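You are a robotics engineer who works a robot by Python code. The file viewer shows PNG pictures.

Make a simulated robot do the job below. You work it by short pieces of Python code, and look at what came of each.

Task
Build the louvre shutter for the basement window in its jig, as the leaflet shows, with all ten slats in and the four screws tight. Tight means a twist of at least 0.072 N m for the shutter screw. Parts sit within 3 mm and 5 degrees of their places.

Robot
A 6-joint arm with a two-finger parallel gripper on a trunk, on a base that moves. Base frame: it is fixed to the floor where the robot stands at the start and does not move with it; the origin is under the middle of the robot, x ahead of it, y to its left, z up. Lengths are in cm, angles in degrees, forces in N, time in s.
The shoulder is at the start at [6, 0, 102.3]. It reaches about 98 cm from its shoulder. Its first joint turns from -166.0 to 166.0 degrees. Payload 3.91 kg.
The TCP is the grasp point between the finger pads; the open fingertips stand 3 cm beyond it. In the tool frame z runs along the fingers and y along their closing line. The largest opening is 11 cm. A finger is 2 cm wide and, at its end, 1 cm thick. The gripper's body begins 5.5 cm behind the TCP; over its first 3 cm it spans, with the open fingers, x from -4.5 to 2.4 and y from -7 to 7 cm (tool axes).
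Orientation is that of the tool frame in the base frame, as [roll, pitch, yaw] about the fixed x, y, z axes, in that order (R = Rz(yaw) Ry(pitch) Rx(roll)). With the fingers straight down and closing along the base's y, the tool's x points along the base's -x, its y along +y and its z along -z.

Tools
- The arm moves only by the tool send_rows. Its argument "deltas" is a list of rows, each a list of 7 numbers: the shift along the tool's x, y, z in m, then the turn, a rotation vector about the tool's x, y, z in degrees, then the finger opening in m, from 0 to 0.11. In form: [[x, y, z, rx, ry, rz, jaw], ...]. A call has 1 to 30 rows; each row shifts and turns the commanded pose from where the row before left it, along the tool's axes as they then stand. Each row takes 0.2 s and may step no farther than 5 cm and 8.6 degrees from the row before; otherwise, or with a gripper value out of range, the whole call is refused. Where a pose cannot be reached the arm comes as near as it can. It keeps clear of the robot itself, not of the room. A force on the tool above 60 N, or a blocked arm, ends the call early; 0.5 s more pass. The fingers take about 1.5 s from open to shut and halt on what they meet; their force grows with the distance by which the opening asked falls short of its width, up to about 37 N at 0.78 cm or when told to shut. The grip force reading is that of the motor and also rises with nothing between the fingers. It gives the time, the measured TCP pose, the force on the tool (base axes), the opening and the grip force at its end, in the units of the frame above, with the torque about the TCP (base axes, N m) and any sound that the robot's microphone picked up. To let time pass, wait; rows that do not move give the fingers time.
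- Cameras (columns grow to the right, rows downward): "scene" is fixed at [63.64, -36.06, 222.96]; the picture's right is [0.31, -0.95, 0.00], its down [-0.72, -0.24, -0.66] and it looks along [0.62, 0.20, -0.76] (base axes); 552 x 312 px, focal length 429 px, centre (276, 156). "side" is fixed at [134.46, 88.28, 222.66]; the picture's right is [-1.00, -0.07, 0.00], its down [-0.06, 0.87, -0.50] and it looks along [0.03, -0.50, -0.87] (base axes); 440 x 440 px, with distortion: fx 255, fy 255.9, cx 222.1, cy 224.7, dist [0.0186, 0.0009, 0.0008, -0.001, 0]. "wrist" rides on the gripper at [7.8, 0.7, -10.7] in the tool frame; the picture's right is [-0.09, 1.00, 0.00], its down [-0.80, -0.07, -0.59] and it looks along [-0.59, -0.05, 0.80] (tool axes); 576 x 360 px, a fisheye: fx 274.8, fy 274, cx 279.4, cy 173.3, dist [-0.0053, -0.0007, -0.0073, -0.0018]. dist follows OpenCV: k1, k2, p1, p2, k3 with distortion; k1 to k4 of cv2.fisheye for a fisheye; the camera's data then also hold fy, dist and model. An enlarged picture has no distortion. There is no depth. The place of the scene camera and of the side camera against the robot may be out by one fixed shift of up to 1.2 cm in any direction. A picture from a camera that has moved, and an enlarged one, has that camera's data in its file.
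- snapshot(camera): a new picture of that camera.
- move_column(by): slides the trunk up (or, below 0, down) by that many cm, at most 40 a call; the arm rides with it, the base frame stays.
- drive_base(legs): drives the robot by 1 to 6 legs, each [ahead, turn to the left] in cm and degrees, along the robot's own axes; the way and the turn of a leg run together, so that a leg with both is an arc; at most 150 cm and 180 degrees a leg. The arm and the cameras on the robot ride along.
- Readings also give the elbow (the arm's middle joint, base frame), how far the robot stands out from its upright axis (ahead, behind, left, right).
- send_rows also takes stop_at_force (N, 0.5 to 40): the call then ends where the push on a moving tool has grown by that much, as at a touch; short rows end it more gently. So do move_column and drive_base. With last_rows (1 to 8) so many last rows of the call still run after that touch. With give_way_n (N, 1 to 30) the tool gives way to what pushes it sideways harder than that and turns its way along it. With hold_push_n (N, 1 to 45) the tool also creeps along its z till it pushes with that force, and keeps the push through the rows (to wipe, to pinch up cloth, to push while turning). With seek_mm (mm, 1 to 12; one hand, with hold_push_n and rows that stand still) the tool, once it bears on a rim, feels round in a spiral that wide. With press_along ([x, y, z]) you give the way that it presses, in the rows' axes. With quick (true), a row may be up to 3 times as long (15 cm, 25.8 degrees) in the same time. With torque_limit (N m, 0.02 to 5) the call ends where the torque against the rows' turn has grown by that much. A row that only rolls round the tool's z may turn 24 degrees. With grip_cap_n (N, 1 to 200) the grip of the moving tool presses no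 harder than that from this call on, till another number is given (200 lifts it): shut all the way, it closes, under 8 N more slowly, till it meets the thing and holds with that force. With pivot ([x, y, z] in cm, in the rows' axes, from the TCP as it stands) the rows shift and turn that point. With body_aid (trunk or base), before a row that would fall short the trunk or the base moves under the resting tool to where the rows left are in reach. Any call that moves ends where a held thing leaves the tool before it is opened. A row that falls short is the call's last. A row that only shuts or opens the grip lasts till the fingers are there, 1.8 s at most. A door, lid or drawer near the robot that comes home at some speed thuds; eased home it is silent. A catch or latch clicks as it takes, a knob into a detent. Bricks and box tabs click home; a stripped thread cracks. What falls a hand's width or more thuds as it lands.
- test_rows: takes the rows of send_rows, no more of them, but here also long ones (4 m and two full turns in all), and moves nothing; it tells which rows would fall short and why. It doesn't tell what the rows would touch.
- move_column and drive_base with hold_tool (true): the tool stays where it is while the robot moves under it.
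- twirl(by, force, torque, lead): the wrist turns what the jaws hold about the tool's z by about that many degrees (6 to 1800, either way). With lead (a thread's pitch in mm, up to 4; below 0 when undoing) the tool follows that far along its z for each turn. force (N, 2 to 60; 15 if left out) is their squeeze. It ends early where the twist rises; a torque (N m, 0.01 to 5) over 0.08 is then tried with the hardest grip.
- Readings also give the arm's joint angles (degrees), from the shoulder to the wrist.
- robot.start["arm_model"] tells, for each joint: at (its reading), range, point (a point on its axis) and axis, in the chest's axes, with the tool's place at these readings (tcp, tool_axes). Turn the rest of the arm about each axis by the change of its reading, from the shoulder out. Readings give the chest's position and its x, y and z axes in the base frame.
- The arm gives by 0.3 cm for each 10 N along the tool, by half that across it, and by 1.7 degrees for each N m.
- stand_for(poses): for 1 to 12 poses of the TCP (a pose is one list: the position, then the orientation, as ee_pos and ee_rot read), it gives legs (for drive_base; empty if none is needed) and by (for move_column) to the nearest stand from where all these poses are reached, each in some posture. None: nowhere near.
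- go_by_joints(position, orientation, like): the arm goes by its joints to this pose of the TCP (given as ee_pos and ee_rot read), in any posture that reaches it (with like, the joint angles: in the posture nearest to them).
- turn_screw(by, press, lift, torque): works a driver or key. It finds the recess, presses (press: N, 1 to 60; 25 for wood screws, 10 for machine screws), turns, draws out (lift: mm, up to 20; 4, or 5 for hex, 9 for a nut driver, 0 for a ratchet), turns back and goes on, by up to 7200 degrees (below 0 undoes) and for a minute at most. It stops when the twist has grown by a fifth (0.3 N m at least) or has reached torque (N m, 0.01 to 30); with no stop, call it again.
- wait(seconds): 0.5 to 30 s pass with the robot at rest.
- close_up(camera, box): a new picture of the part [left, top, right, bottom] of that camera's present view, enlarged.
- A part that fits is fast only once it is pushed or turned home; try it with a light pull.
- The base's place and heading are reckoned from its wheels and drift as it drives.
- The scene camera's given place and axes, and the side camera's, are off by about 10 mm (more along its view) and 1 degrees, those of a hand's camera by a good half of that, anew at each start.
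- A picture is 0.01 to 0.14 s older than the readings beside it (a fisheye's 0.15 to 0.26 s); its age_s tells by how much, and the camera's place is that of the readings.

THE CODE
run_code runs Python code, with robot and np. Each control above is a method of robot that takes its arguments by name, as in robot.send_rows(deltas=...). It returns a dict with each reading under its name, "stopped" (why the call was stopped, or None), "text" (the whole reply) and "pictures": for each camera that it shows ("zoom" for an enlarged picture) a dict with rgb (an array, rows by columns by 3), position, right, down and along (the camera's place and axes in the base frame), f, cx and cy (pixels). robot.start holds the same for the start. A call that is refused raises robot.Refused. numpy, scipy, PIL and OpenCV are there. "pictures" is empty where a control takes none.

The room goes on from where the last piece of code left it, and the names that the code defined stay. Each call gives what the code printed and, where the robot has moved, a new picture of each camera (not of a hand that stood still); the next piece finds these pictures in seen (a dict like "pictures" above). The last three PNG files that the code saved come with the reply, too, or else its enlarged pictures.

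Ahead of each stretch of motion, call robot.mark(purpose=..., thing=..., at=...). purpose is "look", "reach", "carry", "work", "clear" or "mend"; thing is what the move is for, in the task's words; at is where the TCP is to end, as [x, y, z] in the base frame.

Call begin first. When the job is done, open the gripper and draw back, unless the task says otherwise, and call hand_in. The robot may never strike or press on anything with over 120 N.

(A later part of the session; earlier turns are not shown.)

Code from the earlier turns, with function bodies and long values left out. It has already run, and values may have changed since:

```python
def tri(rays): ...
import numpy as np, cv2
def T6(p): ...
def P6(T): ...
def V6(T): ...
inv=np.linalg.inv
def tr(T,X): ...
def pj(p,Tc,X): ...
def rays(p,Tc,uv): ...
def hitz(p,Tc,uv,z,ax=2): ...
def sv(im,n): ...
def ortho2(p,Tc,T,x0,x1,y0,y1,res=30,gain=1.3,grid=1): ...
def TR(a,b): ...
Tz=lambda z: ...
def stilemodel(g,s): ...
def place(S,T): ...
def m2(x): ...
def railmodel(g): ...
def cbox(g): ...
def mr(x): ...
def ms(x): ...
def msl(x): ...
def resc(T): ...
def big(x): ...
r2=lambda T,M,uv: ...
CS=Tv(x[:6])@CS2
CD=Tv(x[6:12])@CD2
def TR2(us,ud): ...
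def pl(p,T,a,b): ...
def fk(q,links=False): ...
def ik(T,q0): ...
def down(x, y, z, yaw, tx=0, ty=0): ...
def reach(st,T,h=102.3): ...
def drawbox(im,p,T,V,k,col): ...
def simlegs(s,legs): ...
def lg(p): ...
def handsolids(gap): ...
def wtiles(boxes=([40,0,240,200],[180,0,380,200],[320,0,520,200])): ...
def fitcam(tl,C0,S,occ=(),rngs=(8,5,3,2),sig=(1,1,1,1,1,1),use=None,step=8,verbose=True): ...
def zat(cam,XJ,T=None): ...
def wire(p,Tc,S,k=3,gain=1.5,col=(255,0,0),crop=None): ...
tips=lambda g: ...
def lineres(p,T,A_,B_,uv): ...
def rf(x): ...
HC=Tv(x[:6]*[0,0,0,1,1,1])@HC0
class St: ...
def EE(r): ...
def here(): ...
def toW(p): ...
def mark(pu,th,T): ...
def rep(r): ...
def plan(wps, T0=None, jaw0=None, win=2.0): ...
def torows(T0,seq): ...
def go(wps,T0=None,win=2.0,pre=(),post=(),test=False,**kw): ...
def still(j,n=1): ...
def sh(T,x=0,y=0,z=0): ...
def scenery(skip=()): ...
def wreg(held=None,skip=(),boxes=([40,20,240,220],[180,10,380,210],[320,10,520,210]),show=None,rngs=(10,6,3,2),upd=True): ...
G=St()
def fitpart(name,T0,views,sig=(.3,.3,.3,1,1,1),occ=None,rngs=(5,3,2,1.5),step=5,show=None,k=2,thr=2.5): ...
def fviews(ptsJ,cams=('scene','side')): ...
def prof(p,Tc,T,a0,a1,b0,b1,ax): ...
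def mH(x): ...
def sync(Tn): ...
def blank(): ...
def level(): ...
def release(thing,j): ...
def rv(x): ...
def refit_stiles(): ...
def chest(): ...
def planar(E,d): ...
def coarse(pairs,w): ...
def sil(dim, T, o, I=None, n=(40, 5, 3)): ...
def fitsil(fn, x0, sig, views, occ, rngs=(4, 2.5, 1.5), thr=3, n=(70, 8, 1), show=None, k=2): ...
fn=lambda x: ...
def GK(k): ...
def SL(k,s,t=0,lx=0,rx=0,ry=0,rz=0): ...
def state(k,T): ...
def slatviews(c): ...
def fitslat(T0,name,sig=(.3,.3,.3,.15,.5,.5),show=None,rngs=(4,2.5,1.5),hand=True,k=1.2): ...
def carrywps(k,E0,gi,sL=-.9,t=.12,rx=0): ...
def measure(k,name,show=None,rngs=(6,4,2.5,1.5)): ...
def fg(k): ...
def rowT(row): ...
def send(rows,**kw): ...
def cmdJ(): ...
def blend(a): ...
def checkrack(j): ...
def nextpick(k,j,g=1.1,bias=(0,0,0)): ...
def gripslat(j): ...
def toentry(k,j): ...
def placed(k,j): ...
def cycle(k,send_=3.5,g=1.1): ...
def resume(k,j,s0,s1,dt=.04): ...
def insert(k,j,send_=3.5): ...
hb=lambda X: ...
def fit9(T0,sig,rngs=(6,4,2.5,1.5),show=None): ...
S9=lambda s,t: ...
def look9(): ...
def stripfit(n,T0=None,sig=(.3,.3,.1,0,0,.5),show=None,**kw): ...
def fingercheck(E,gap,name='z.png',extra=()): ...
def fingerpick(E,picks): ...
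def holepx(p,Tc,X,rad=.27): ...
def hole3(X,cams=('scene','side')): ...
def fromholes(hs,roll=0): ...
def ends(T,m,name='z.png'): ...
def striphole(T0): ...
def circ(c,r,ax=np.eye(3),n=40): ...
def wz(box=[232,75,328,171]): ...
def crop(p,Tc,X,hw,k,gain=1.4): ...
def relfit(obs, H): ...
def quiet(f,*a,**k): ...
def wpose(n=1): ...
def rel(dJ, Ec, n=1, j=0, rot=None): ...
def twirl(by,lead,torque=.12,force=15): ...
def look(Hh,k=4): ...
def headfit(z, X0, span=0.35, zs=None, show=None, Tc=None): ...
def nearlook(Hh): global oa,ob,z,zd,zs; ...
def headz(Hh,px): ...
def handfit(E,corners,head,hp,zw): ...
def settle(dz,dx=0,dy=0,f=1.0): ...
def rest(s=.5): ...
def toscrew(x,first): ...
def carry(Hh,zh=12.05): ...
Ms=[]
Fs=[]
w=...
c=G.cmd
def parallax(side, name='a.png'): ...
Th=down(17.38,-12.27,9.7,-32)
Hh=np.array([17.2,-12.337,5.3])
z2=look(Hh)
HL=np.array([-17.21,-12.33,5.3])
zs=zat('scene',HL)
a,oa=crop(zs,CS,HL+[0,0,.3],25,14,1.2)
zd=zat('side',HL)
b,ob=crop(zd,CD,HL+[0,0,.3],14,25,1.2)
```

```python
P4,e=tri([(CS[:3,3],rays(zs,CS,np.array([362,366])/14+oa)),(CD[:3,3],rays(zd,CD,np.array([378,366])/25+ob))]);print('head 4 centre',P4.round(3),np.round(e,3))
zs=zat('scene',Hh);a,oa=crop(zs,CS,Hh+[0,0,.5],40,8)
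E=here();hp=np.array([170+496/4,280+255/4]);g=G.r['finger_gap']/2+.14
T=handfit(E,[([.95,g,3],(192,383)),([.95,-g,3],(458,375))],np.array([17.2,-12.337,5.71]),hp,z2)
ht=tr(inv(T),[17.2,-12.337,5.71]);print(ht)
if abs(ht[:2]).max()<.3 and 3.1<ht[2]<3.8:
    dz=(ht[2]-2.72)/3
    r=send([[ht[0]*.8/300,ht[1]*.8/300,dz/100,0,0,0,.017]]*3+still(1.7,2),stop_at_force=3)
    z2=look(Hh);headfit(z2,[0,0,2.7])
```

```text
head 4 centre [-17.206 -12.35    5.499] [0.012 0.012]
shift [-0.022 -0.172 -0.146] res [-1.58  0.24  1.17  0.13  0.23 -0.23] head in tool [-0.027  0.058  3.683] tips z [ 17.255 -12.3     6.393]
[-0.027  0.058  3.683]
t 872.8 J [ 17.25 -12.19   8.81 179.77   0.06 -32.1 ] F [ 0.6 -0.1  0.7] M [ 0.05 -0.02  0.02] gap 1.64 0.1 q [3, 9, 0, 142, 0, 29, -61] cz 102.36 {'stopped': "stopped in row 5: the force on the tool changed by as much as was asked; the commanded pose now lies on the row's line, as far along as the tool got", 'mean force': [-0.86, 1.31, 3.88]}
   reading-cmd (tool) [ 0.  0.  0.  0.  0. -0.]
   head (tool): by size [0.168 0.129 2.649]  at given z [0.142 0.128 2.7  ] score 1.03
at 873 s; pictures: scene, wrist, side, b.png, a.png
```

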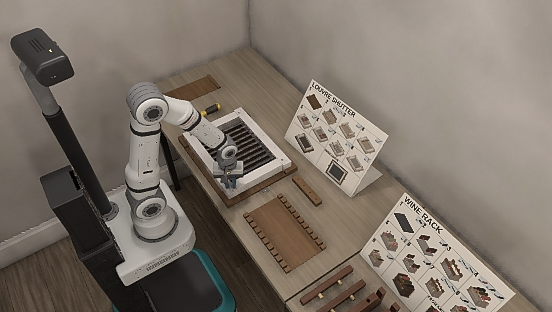

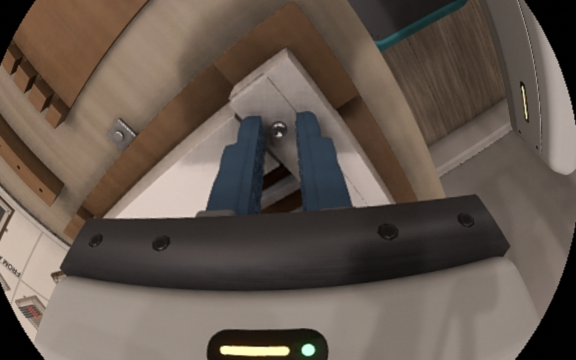

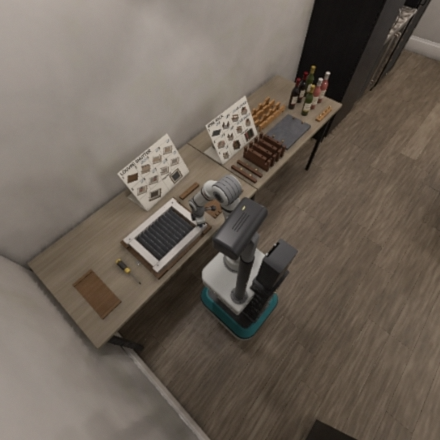

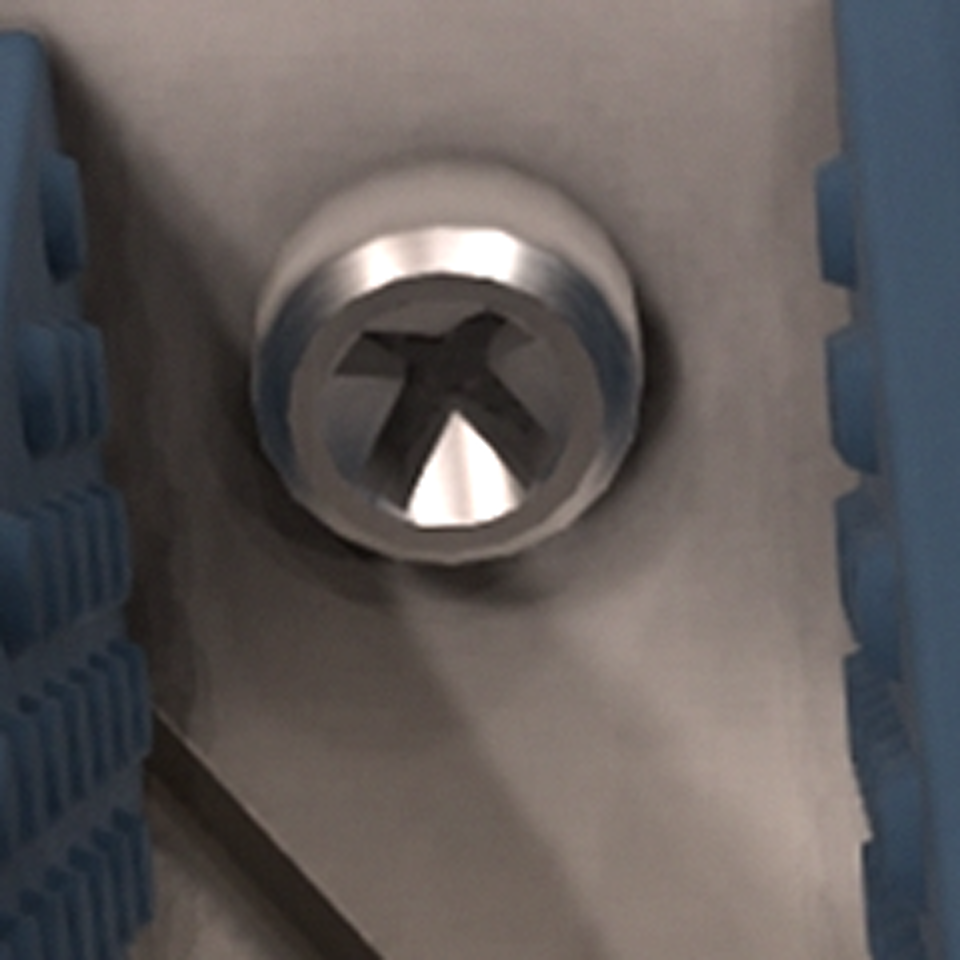

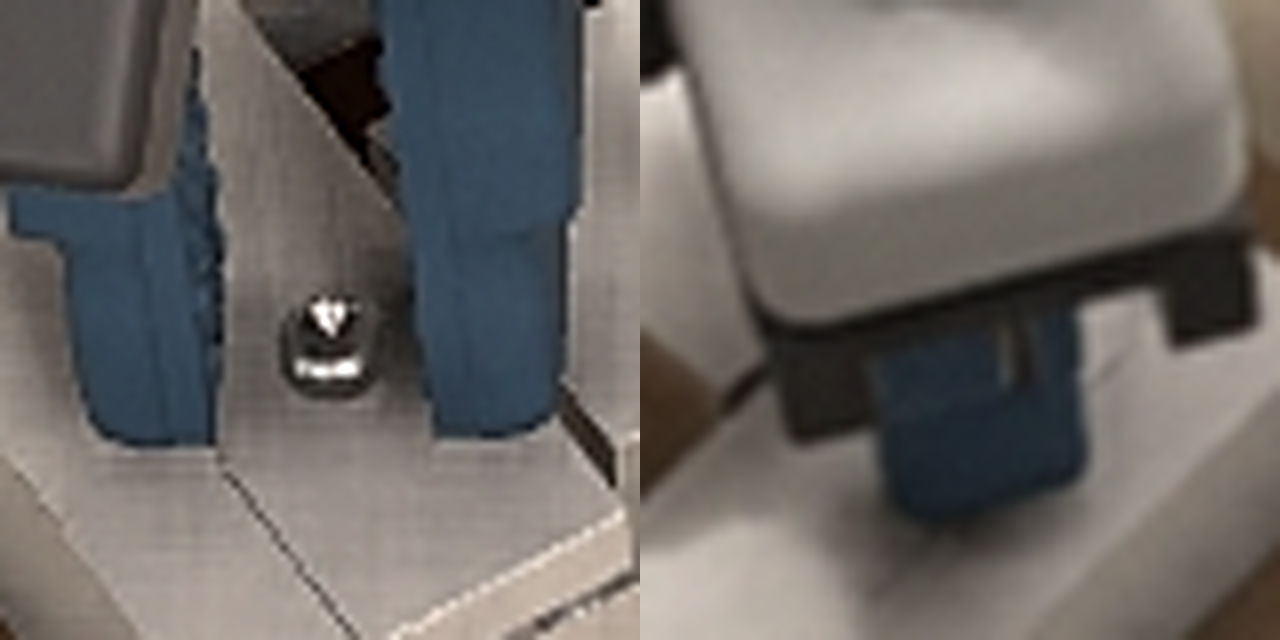

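```python
mark('work','screw',here())
r=send([[.0003,-.0004,0,0,0,0,.014]]+still(0))
y0_=P6(here())[5]
r=send([[0,0,0,0,0,7,0]]*30,torque_limit=.13)
print('turned',(y0_-P6(here())[5])%360)
z2=look(Hh)
```

```text
t 873.5 J [ 17.27 -12.14   8.81 179.67   0.06 -32.1 ] F [-0.6 -0.9  1.2] M [-0.06  0.01  0.02] gap 0.79 36.7 q [3, 9, 0, 142, 0, 29, -62] cz 102.36 {}
   reading-cmd (tool) [-0.04 -0.02  0.   -0.1   0.    0.  ]
t 877.2 J [ 17.44 -12.27   8.69 179.91  -0.42 -99.9 ] F [ 1.  -0.   0.1] M [ 0.02  0.08 -0.08] gap 0.78 37.1 q [3, 9, 0, 142, 0, 29, 6] cz 102.36 {'stopped': 'stopped in row 11: the torque grew by the amount asked; the commanded pose is now the measured one'}
   reading-cmd (tool) [ 0.  0.  0. -0. -0. -0.]
turned 67.79915049332737
at 877 s; pictures: scene, wrist, side, b.png, a.png
```

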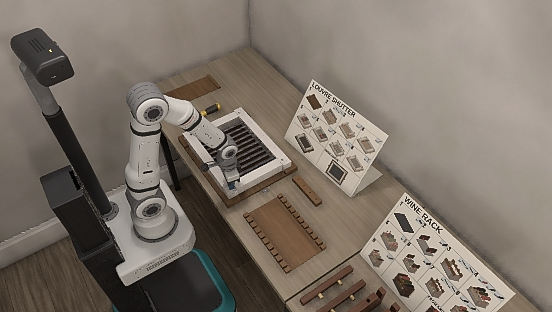

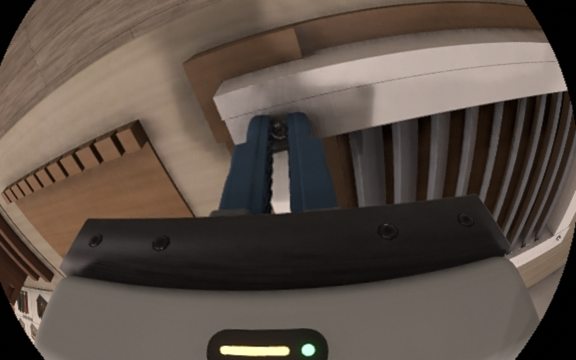

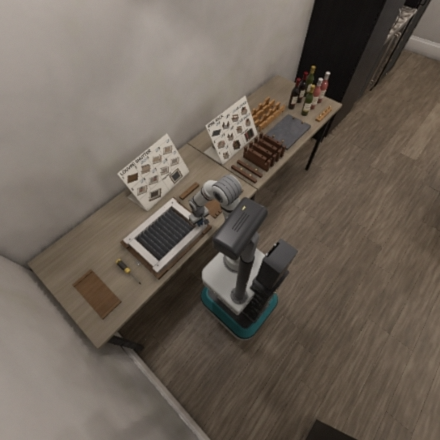

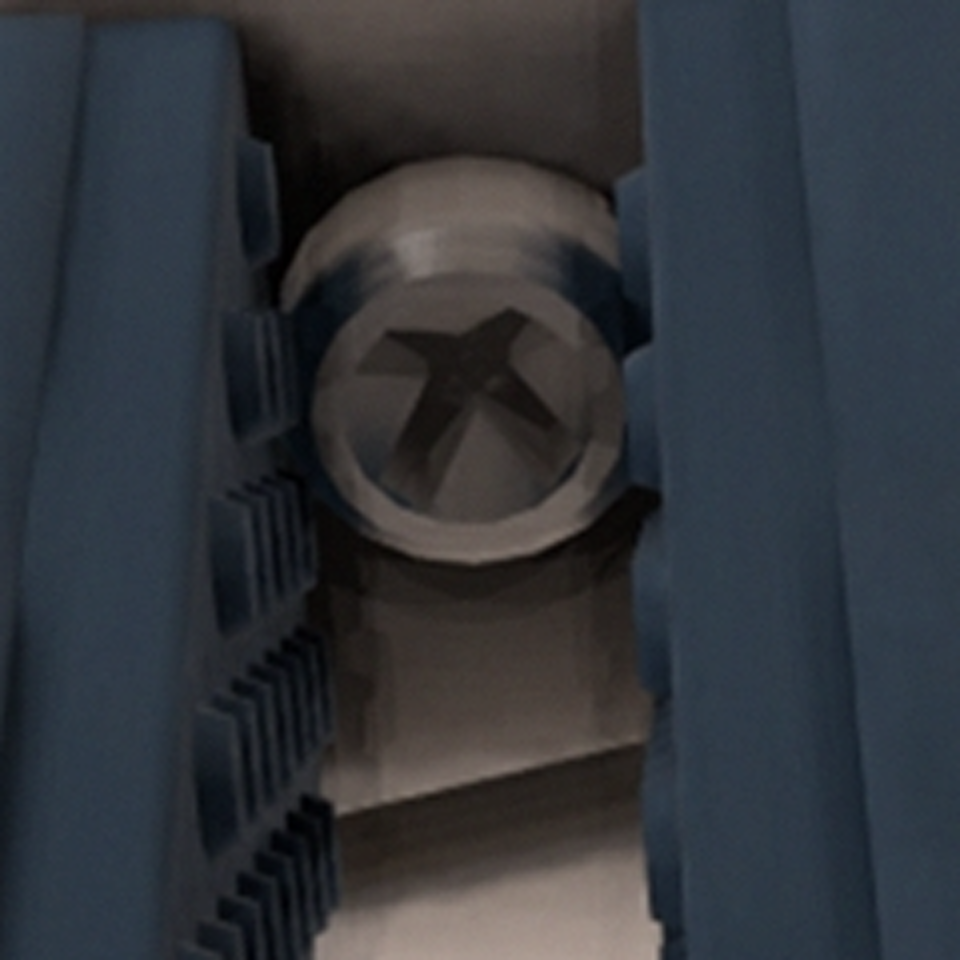

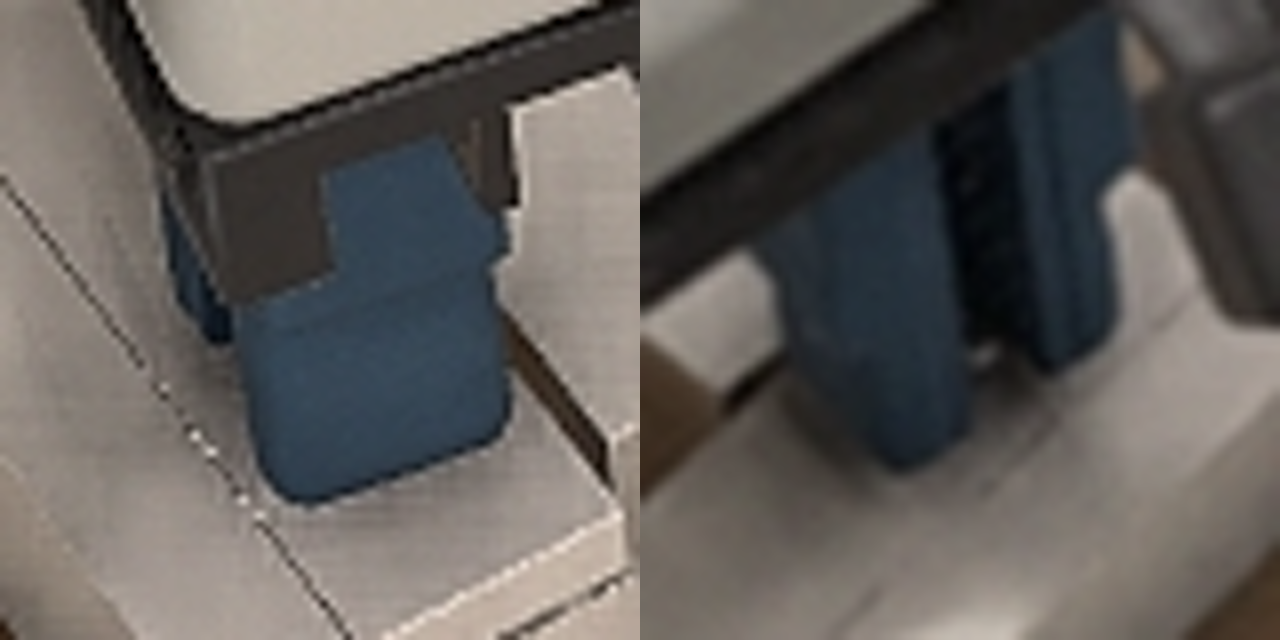

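```python
r=send(still(1.3)+[[0,0,-.0012,0,0,0,.013]]+still(1.3))
z2=look(Hh);headfit(z2,[0,0,2.75],span=.15)
```

```text
t 878.2 J [ 17.25 -12.23   8.99 179.91  -0.32 -99.7 ] F [ 0.  -0.7 -0.6] M [-0.03 -0.01 -0.01] gap 1.29 0.0 q [3, 9, 0, 142, 0, 30, 6] cz 102.36 {}
   reading-cmd (tool) [-0.01  0.19 -0.18  0.   -0.1  -0.2 ]
   head (tool): by size [0.284 0.011 2.315]  at given z [ 0.056 -0.01   2.75 ] score 1.29
at 878 s; pictures: scene, wrist, side, b.png, a.png
```

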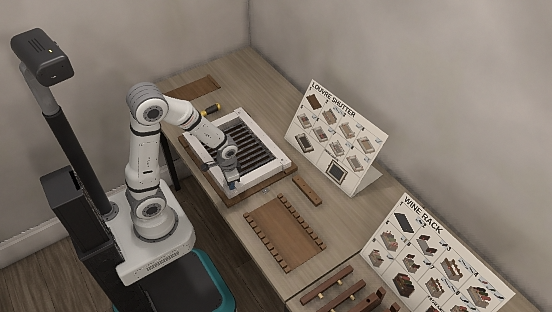

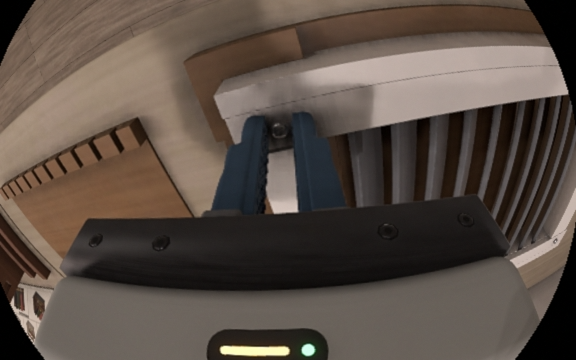

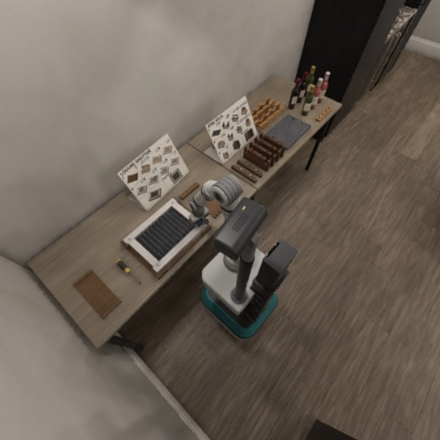

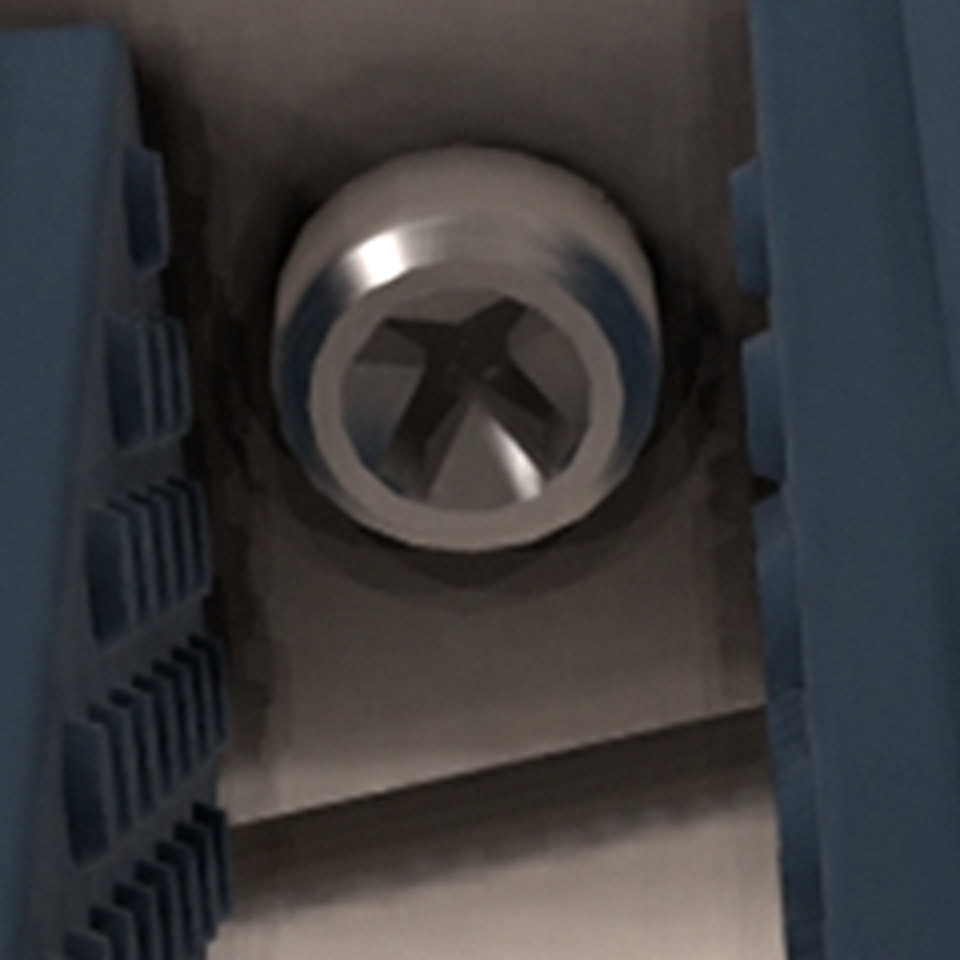

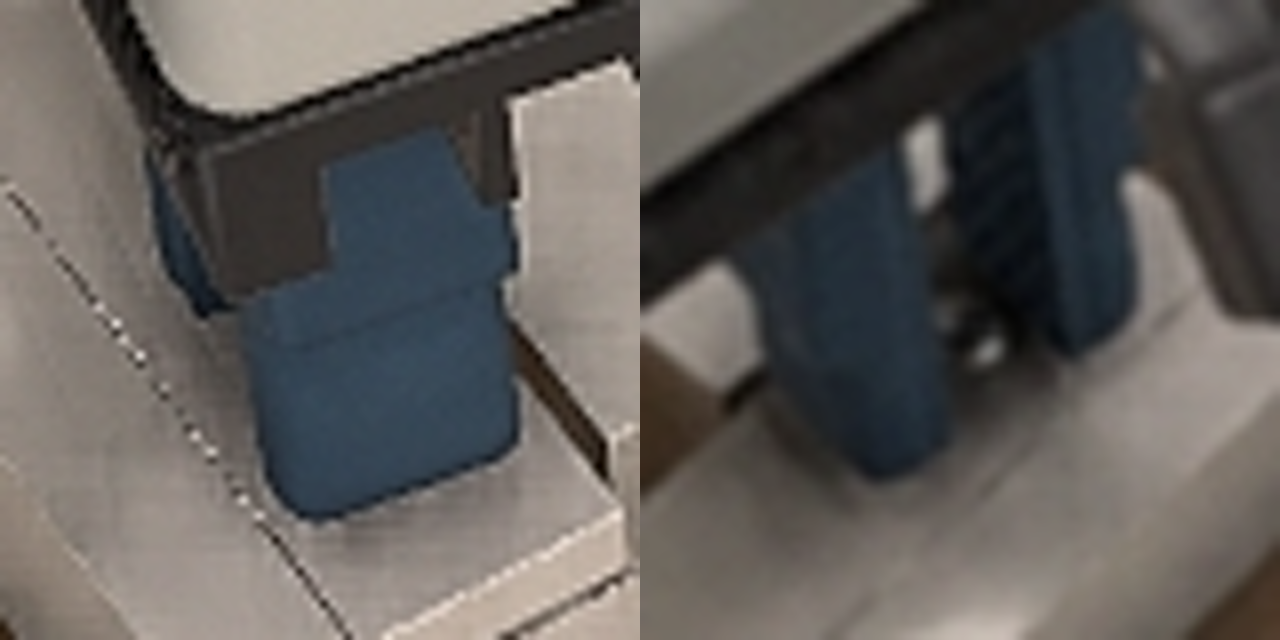

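```python
r=send(still(0))
y0_=P6(here())[5]
r=send([[0,0,0,0,0,4,0]]*30,torque_limit=.11)
print('turned',(y0_-P6(here())[5])%360)
z2=look(Hh)
```

```text
t 879.0 J [ 17.36 -12.04   8.95 179.91  -0.32 -99.7 ] F [-1.2 -0.1  1.9] M [ 0.04  0.06 -0.02] gap 0.69 37.1 q [3, 8, 0, 142, 0, 30, 6] cz 102.36 {'mean force': [-0.21, -0.04, 0.94]}
   reading-cmd (tool) [-0.21  0.11 -0.14  0.   -0.1  -0.2 ]
t 885.4 J [  17.36  -12.16    8.83 -179.88    0.38  140.6 ] F [ 4.2 -2.3 -0.5] M [-0.09 -0.13  0.02] gap 0.74 36.9 q [3, 8, 0, 142, -1, 30, 127] cz 102.36 {}
   reading-cmd (tool) [ 0.14  0.04 -0.02 -0.29 -0.25 -0.5 ]
turned 119.6983572378183
at 885 s; pictures: scene, wrist, side, b.png, a.png
```

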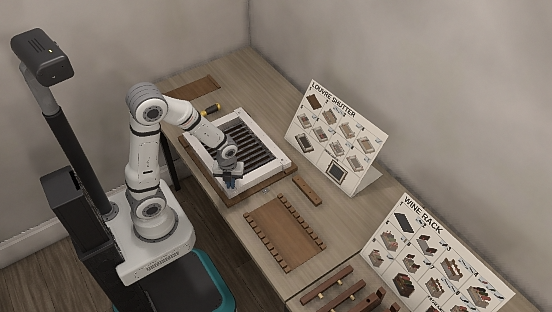

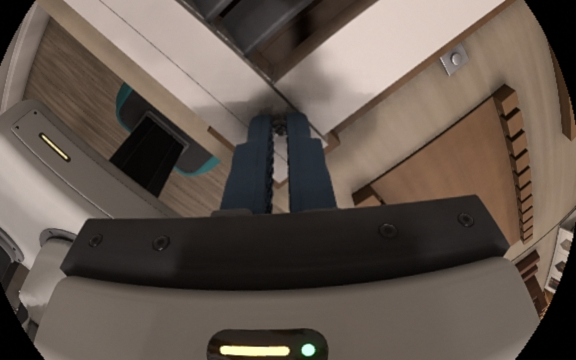

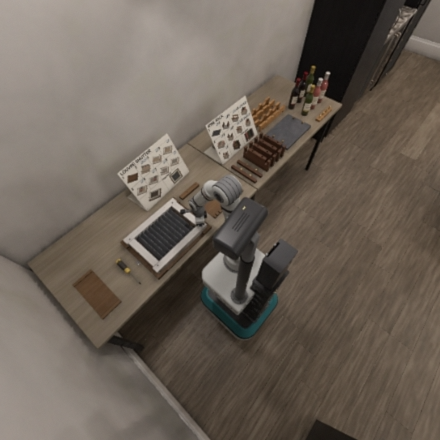

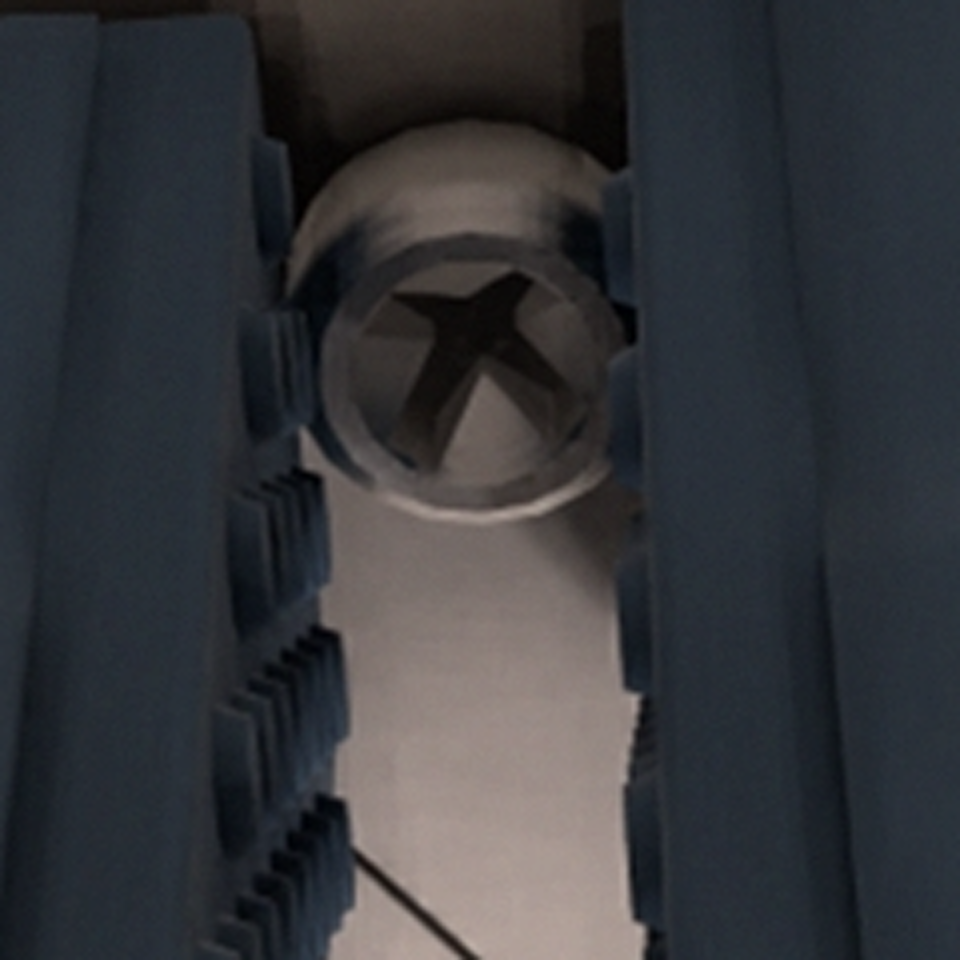

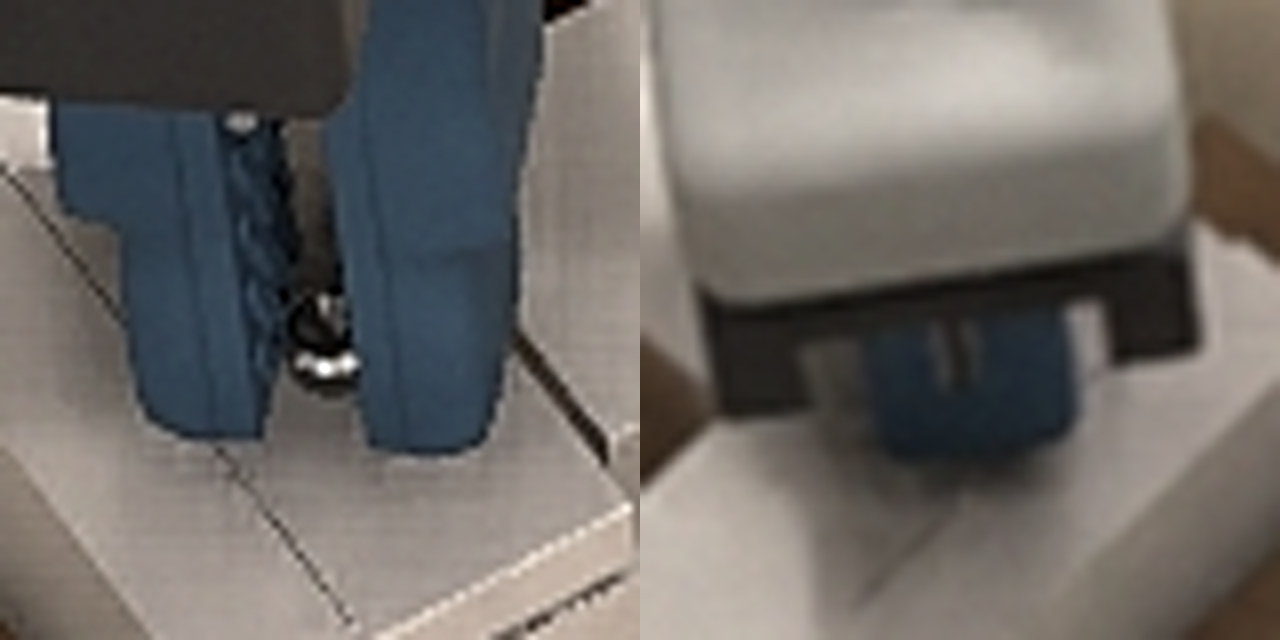

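```python
mark('work','screw',here())
r=send(still(1.5)+[[0,0,0,0,0,-172/9,.015]]*9+still(1.5,2))
z2=look(Hh);headfit(z2,[0,0,2.75],span=.15)
```

```text
t 888.5 J [ 17.38 -12.18   8.96 179.7    0.18 -47.4 ] F [-0.1 -0.4  0.5] M [-0.06  0.02  0.  ] gap 1.49 0.1 q [3, 8, 0, 142, 0, 30, -46] cz 102.36 {'mean force': [0.02, 0.13, -0.15]}
   reading-cmd (tool) [-0.11 -0.02 -0.15  0.08 -0.36 -0.5 ]
   head (tool): by size [0.147 0.031 2.48 ]  at given z [0.005 0.019 2.75 ] score 1.14
at 889 s; pictures: scene, wrist, side, b.png, a.png
```

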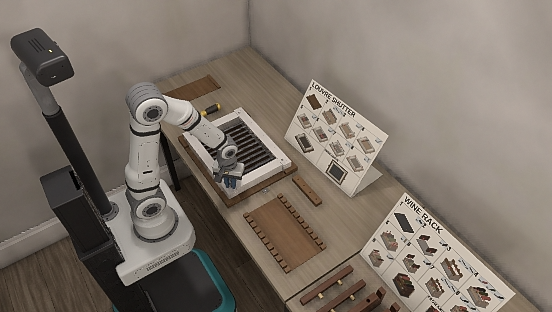

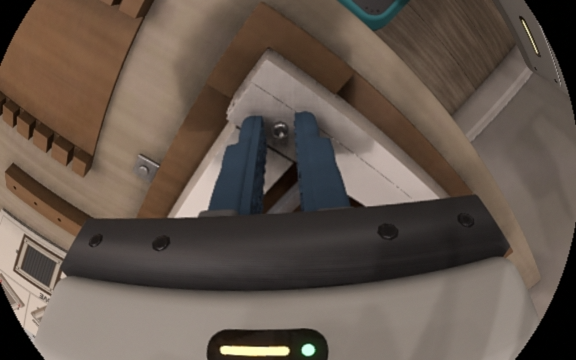

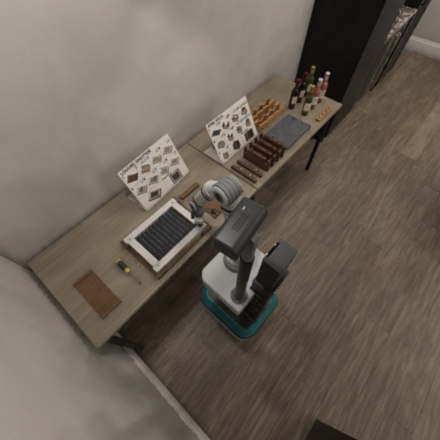

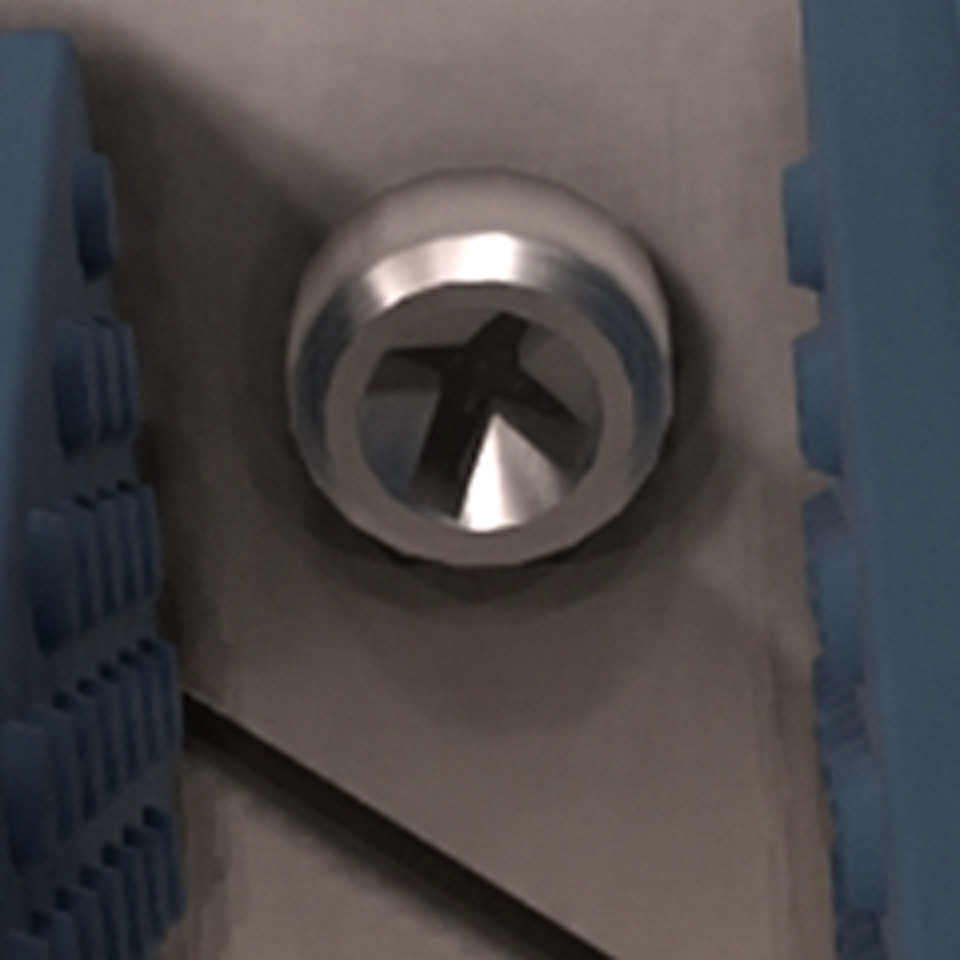

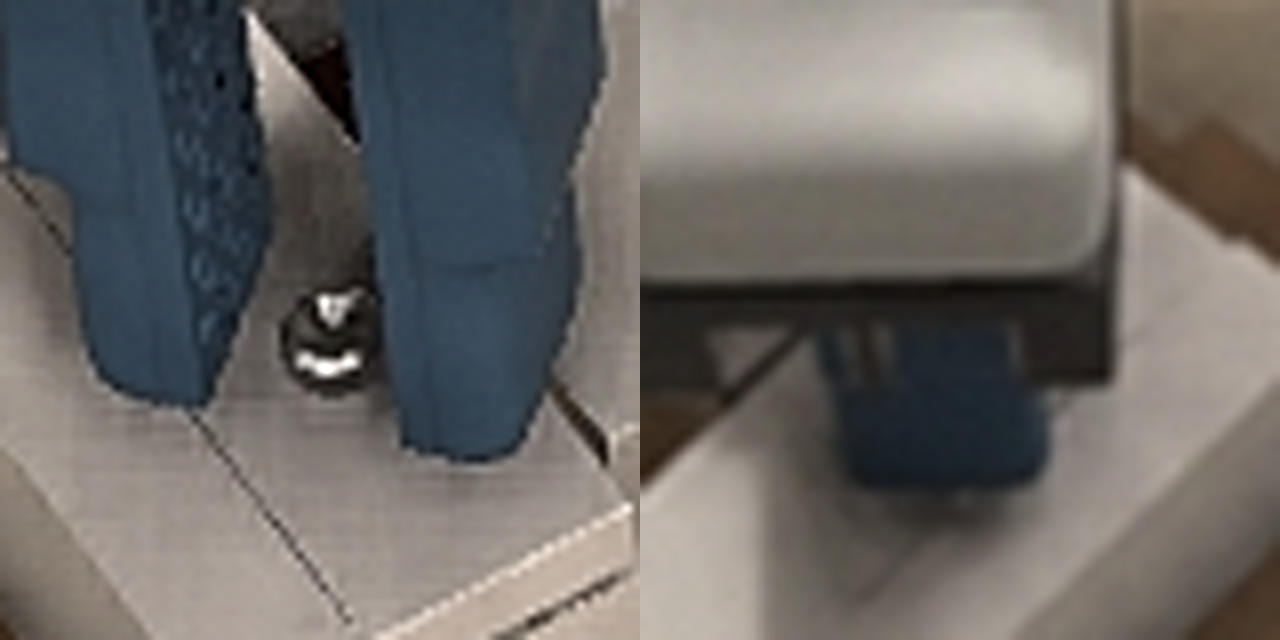

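```python
def clearance(Hh,headpx,corners,ringpx):
    global zs,oa
    zs=zat('scene',Hh);a,oa=crop(zs,CS,Hh+[0,0,.5],40,8)
    hc=hitz(zs,CS,np.array(headpx)/8+oa,5.48)+[0,0,.19];g=G.r['finger_gap']/2+.14
    T=handfit(here(),[([sx*.95,sy*g,3],uv) for sx,sy,uv in corners],hc,np.array([170,280])+np.array(ringpx)/4,z2);return tr(inv(T),hc)
ht=clearance(Hh,(328,342),[(1,1,(207,407)),(1,-1,(402,447))],(481,422));blank()
```

```text
shift [-0.253 -0.064 -0.531] res [-2.6   1.59  0.52  1.54  0.64 -2.01] head in tool [0.047 0.034 2.757] tips z [ 17.113 -12.244   5.427]
at 889 s; pictures: z.png
```

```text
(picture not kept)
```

```python
r=send([[0,0,-.0006,0,0,0,.013]]+still(0))
y0_=P6(here())[5]
r=send([[0,0,0,0,0,6,0]]*30,torque_limit=.11)
print('turned',(y0_-P6(here())[5])%360)
z2=look(Hh)
```

```text
t 889.5 J [ 17.42 -12.26   8.94 179.7    0.08 -47.4 ] F [ 0.1 -0.8  0.1] M [ 0.01  0.02 -0.05] gap 0.72 37.0 q [3, 8, 0, 142, 0, 30, -46] cz 102.36 {}
   reading-cmd (tool) [-0.02  0.01 -0.07  0.08 -0.26 -0.5 ]
t 895.9 J [  17.46  -12.28    8.89 -179.4     0.32  132.6 ] F [-1.7 -2.5  0.5] M [-0.09  0.09  0.02] gap 0.75 37.1 q [3, 9, 0, 142, 0, 30, 134] cz 102.36 {}
   reading-cmd (tool) [-0.02  0.01 -0.02  0.22 -0.14 -0.5 ]
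turned 179.99788041217278
at 896 s; pictures: scene, wrist, side, b.png, a.png
```

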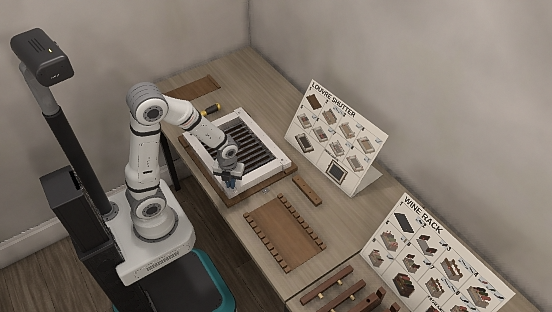

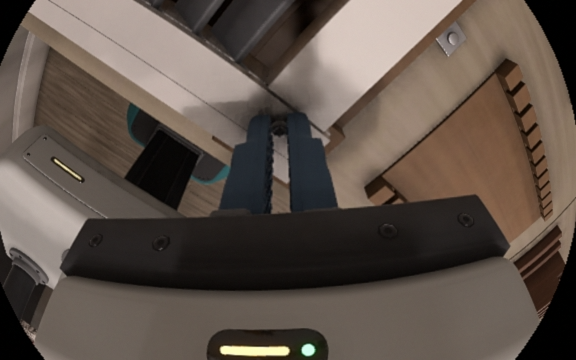

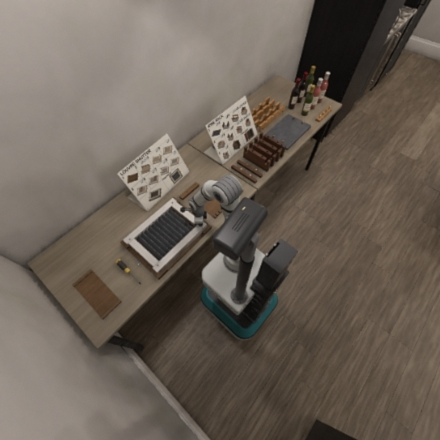

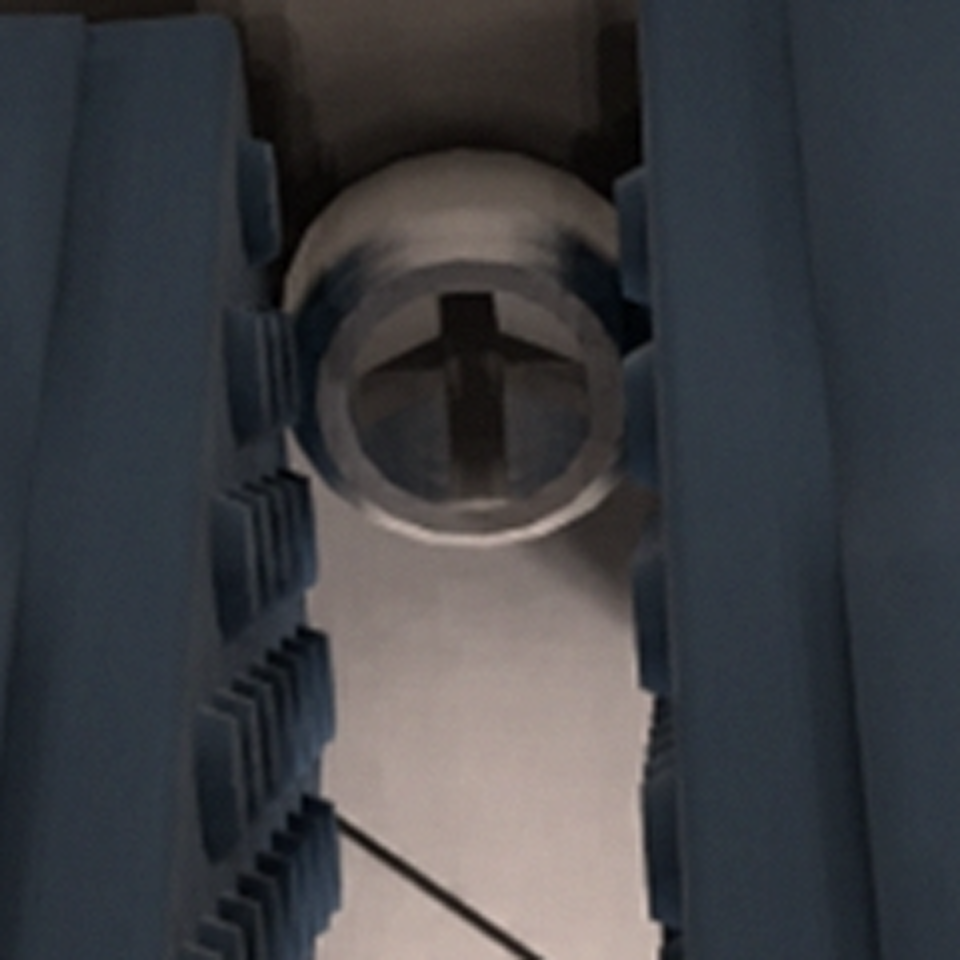

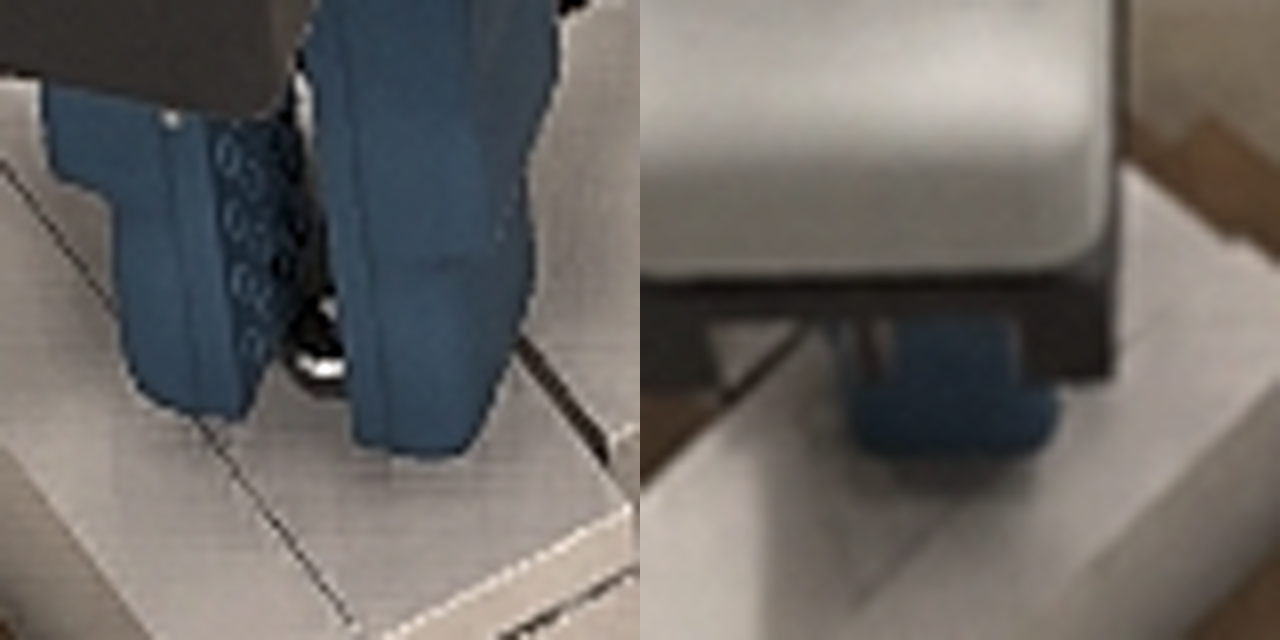

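```python
for lim in(.05,.075,.095):
    y0_=P6(here())[5]
    r=send([[0,0,0,0,0,2,0]]*5,torque_limit=lim)
    print(lim,'turned',round((y0_-P6(here())[5])%360,1))
    if not r['stopped']: break
z2=look(Hh)
```

```text
t 897.1 J [  17.45  -12.29    8.89 -179.72    0.47  122.8 ] F [-1.5 -2.3  0.8] M [-0.06  0.03  0.06] gap 0.74 36.8 q [3, 9, 0, 142, 0, 30, 144] cz 102.36 {}
   reading-cmd (tool) [-0.02  0.   -0.02 -0.07 -0.23 -0.7 ]
0.05 turned 9.8
at 897 s; pictures: scene, wrist, side, b.png, a.png
```

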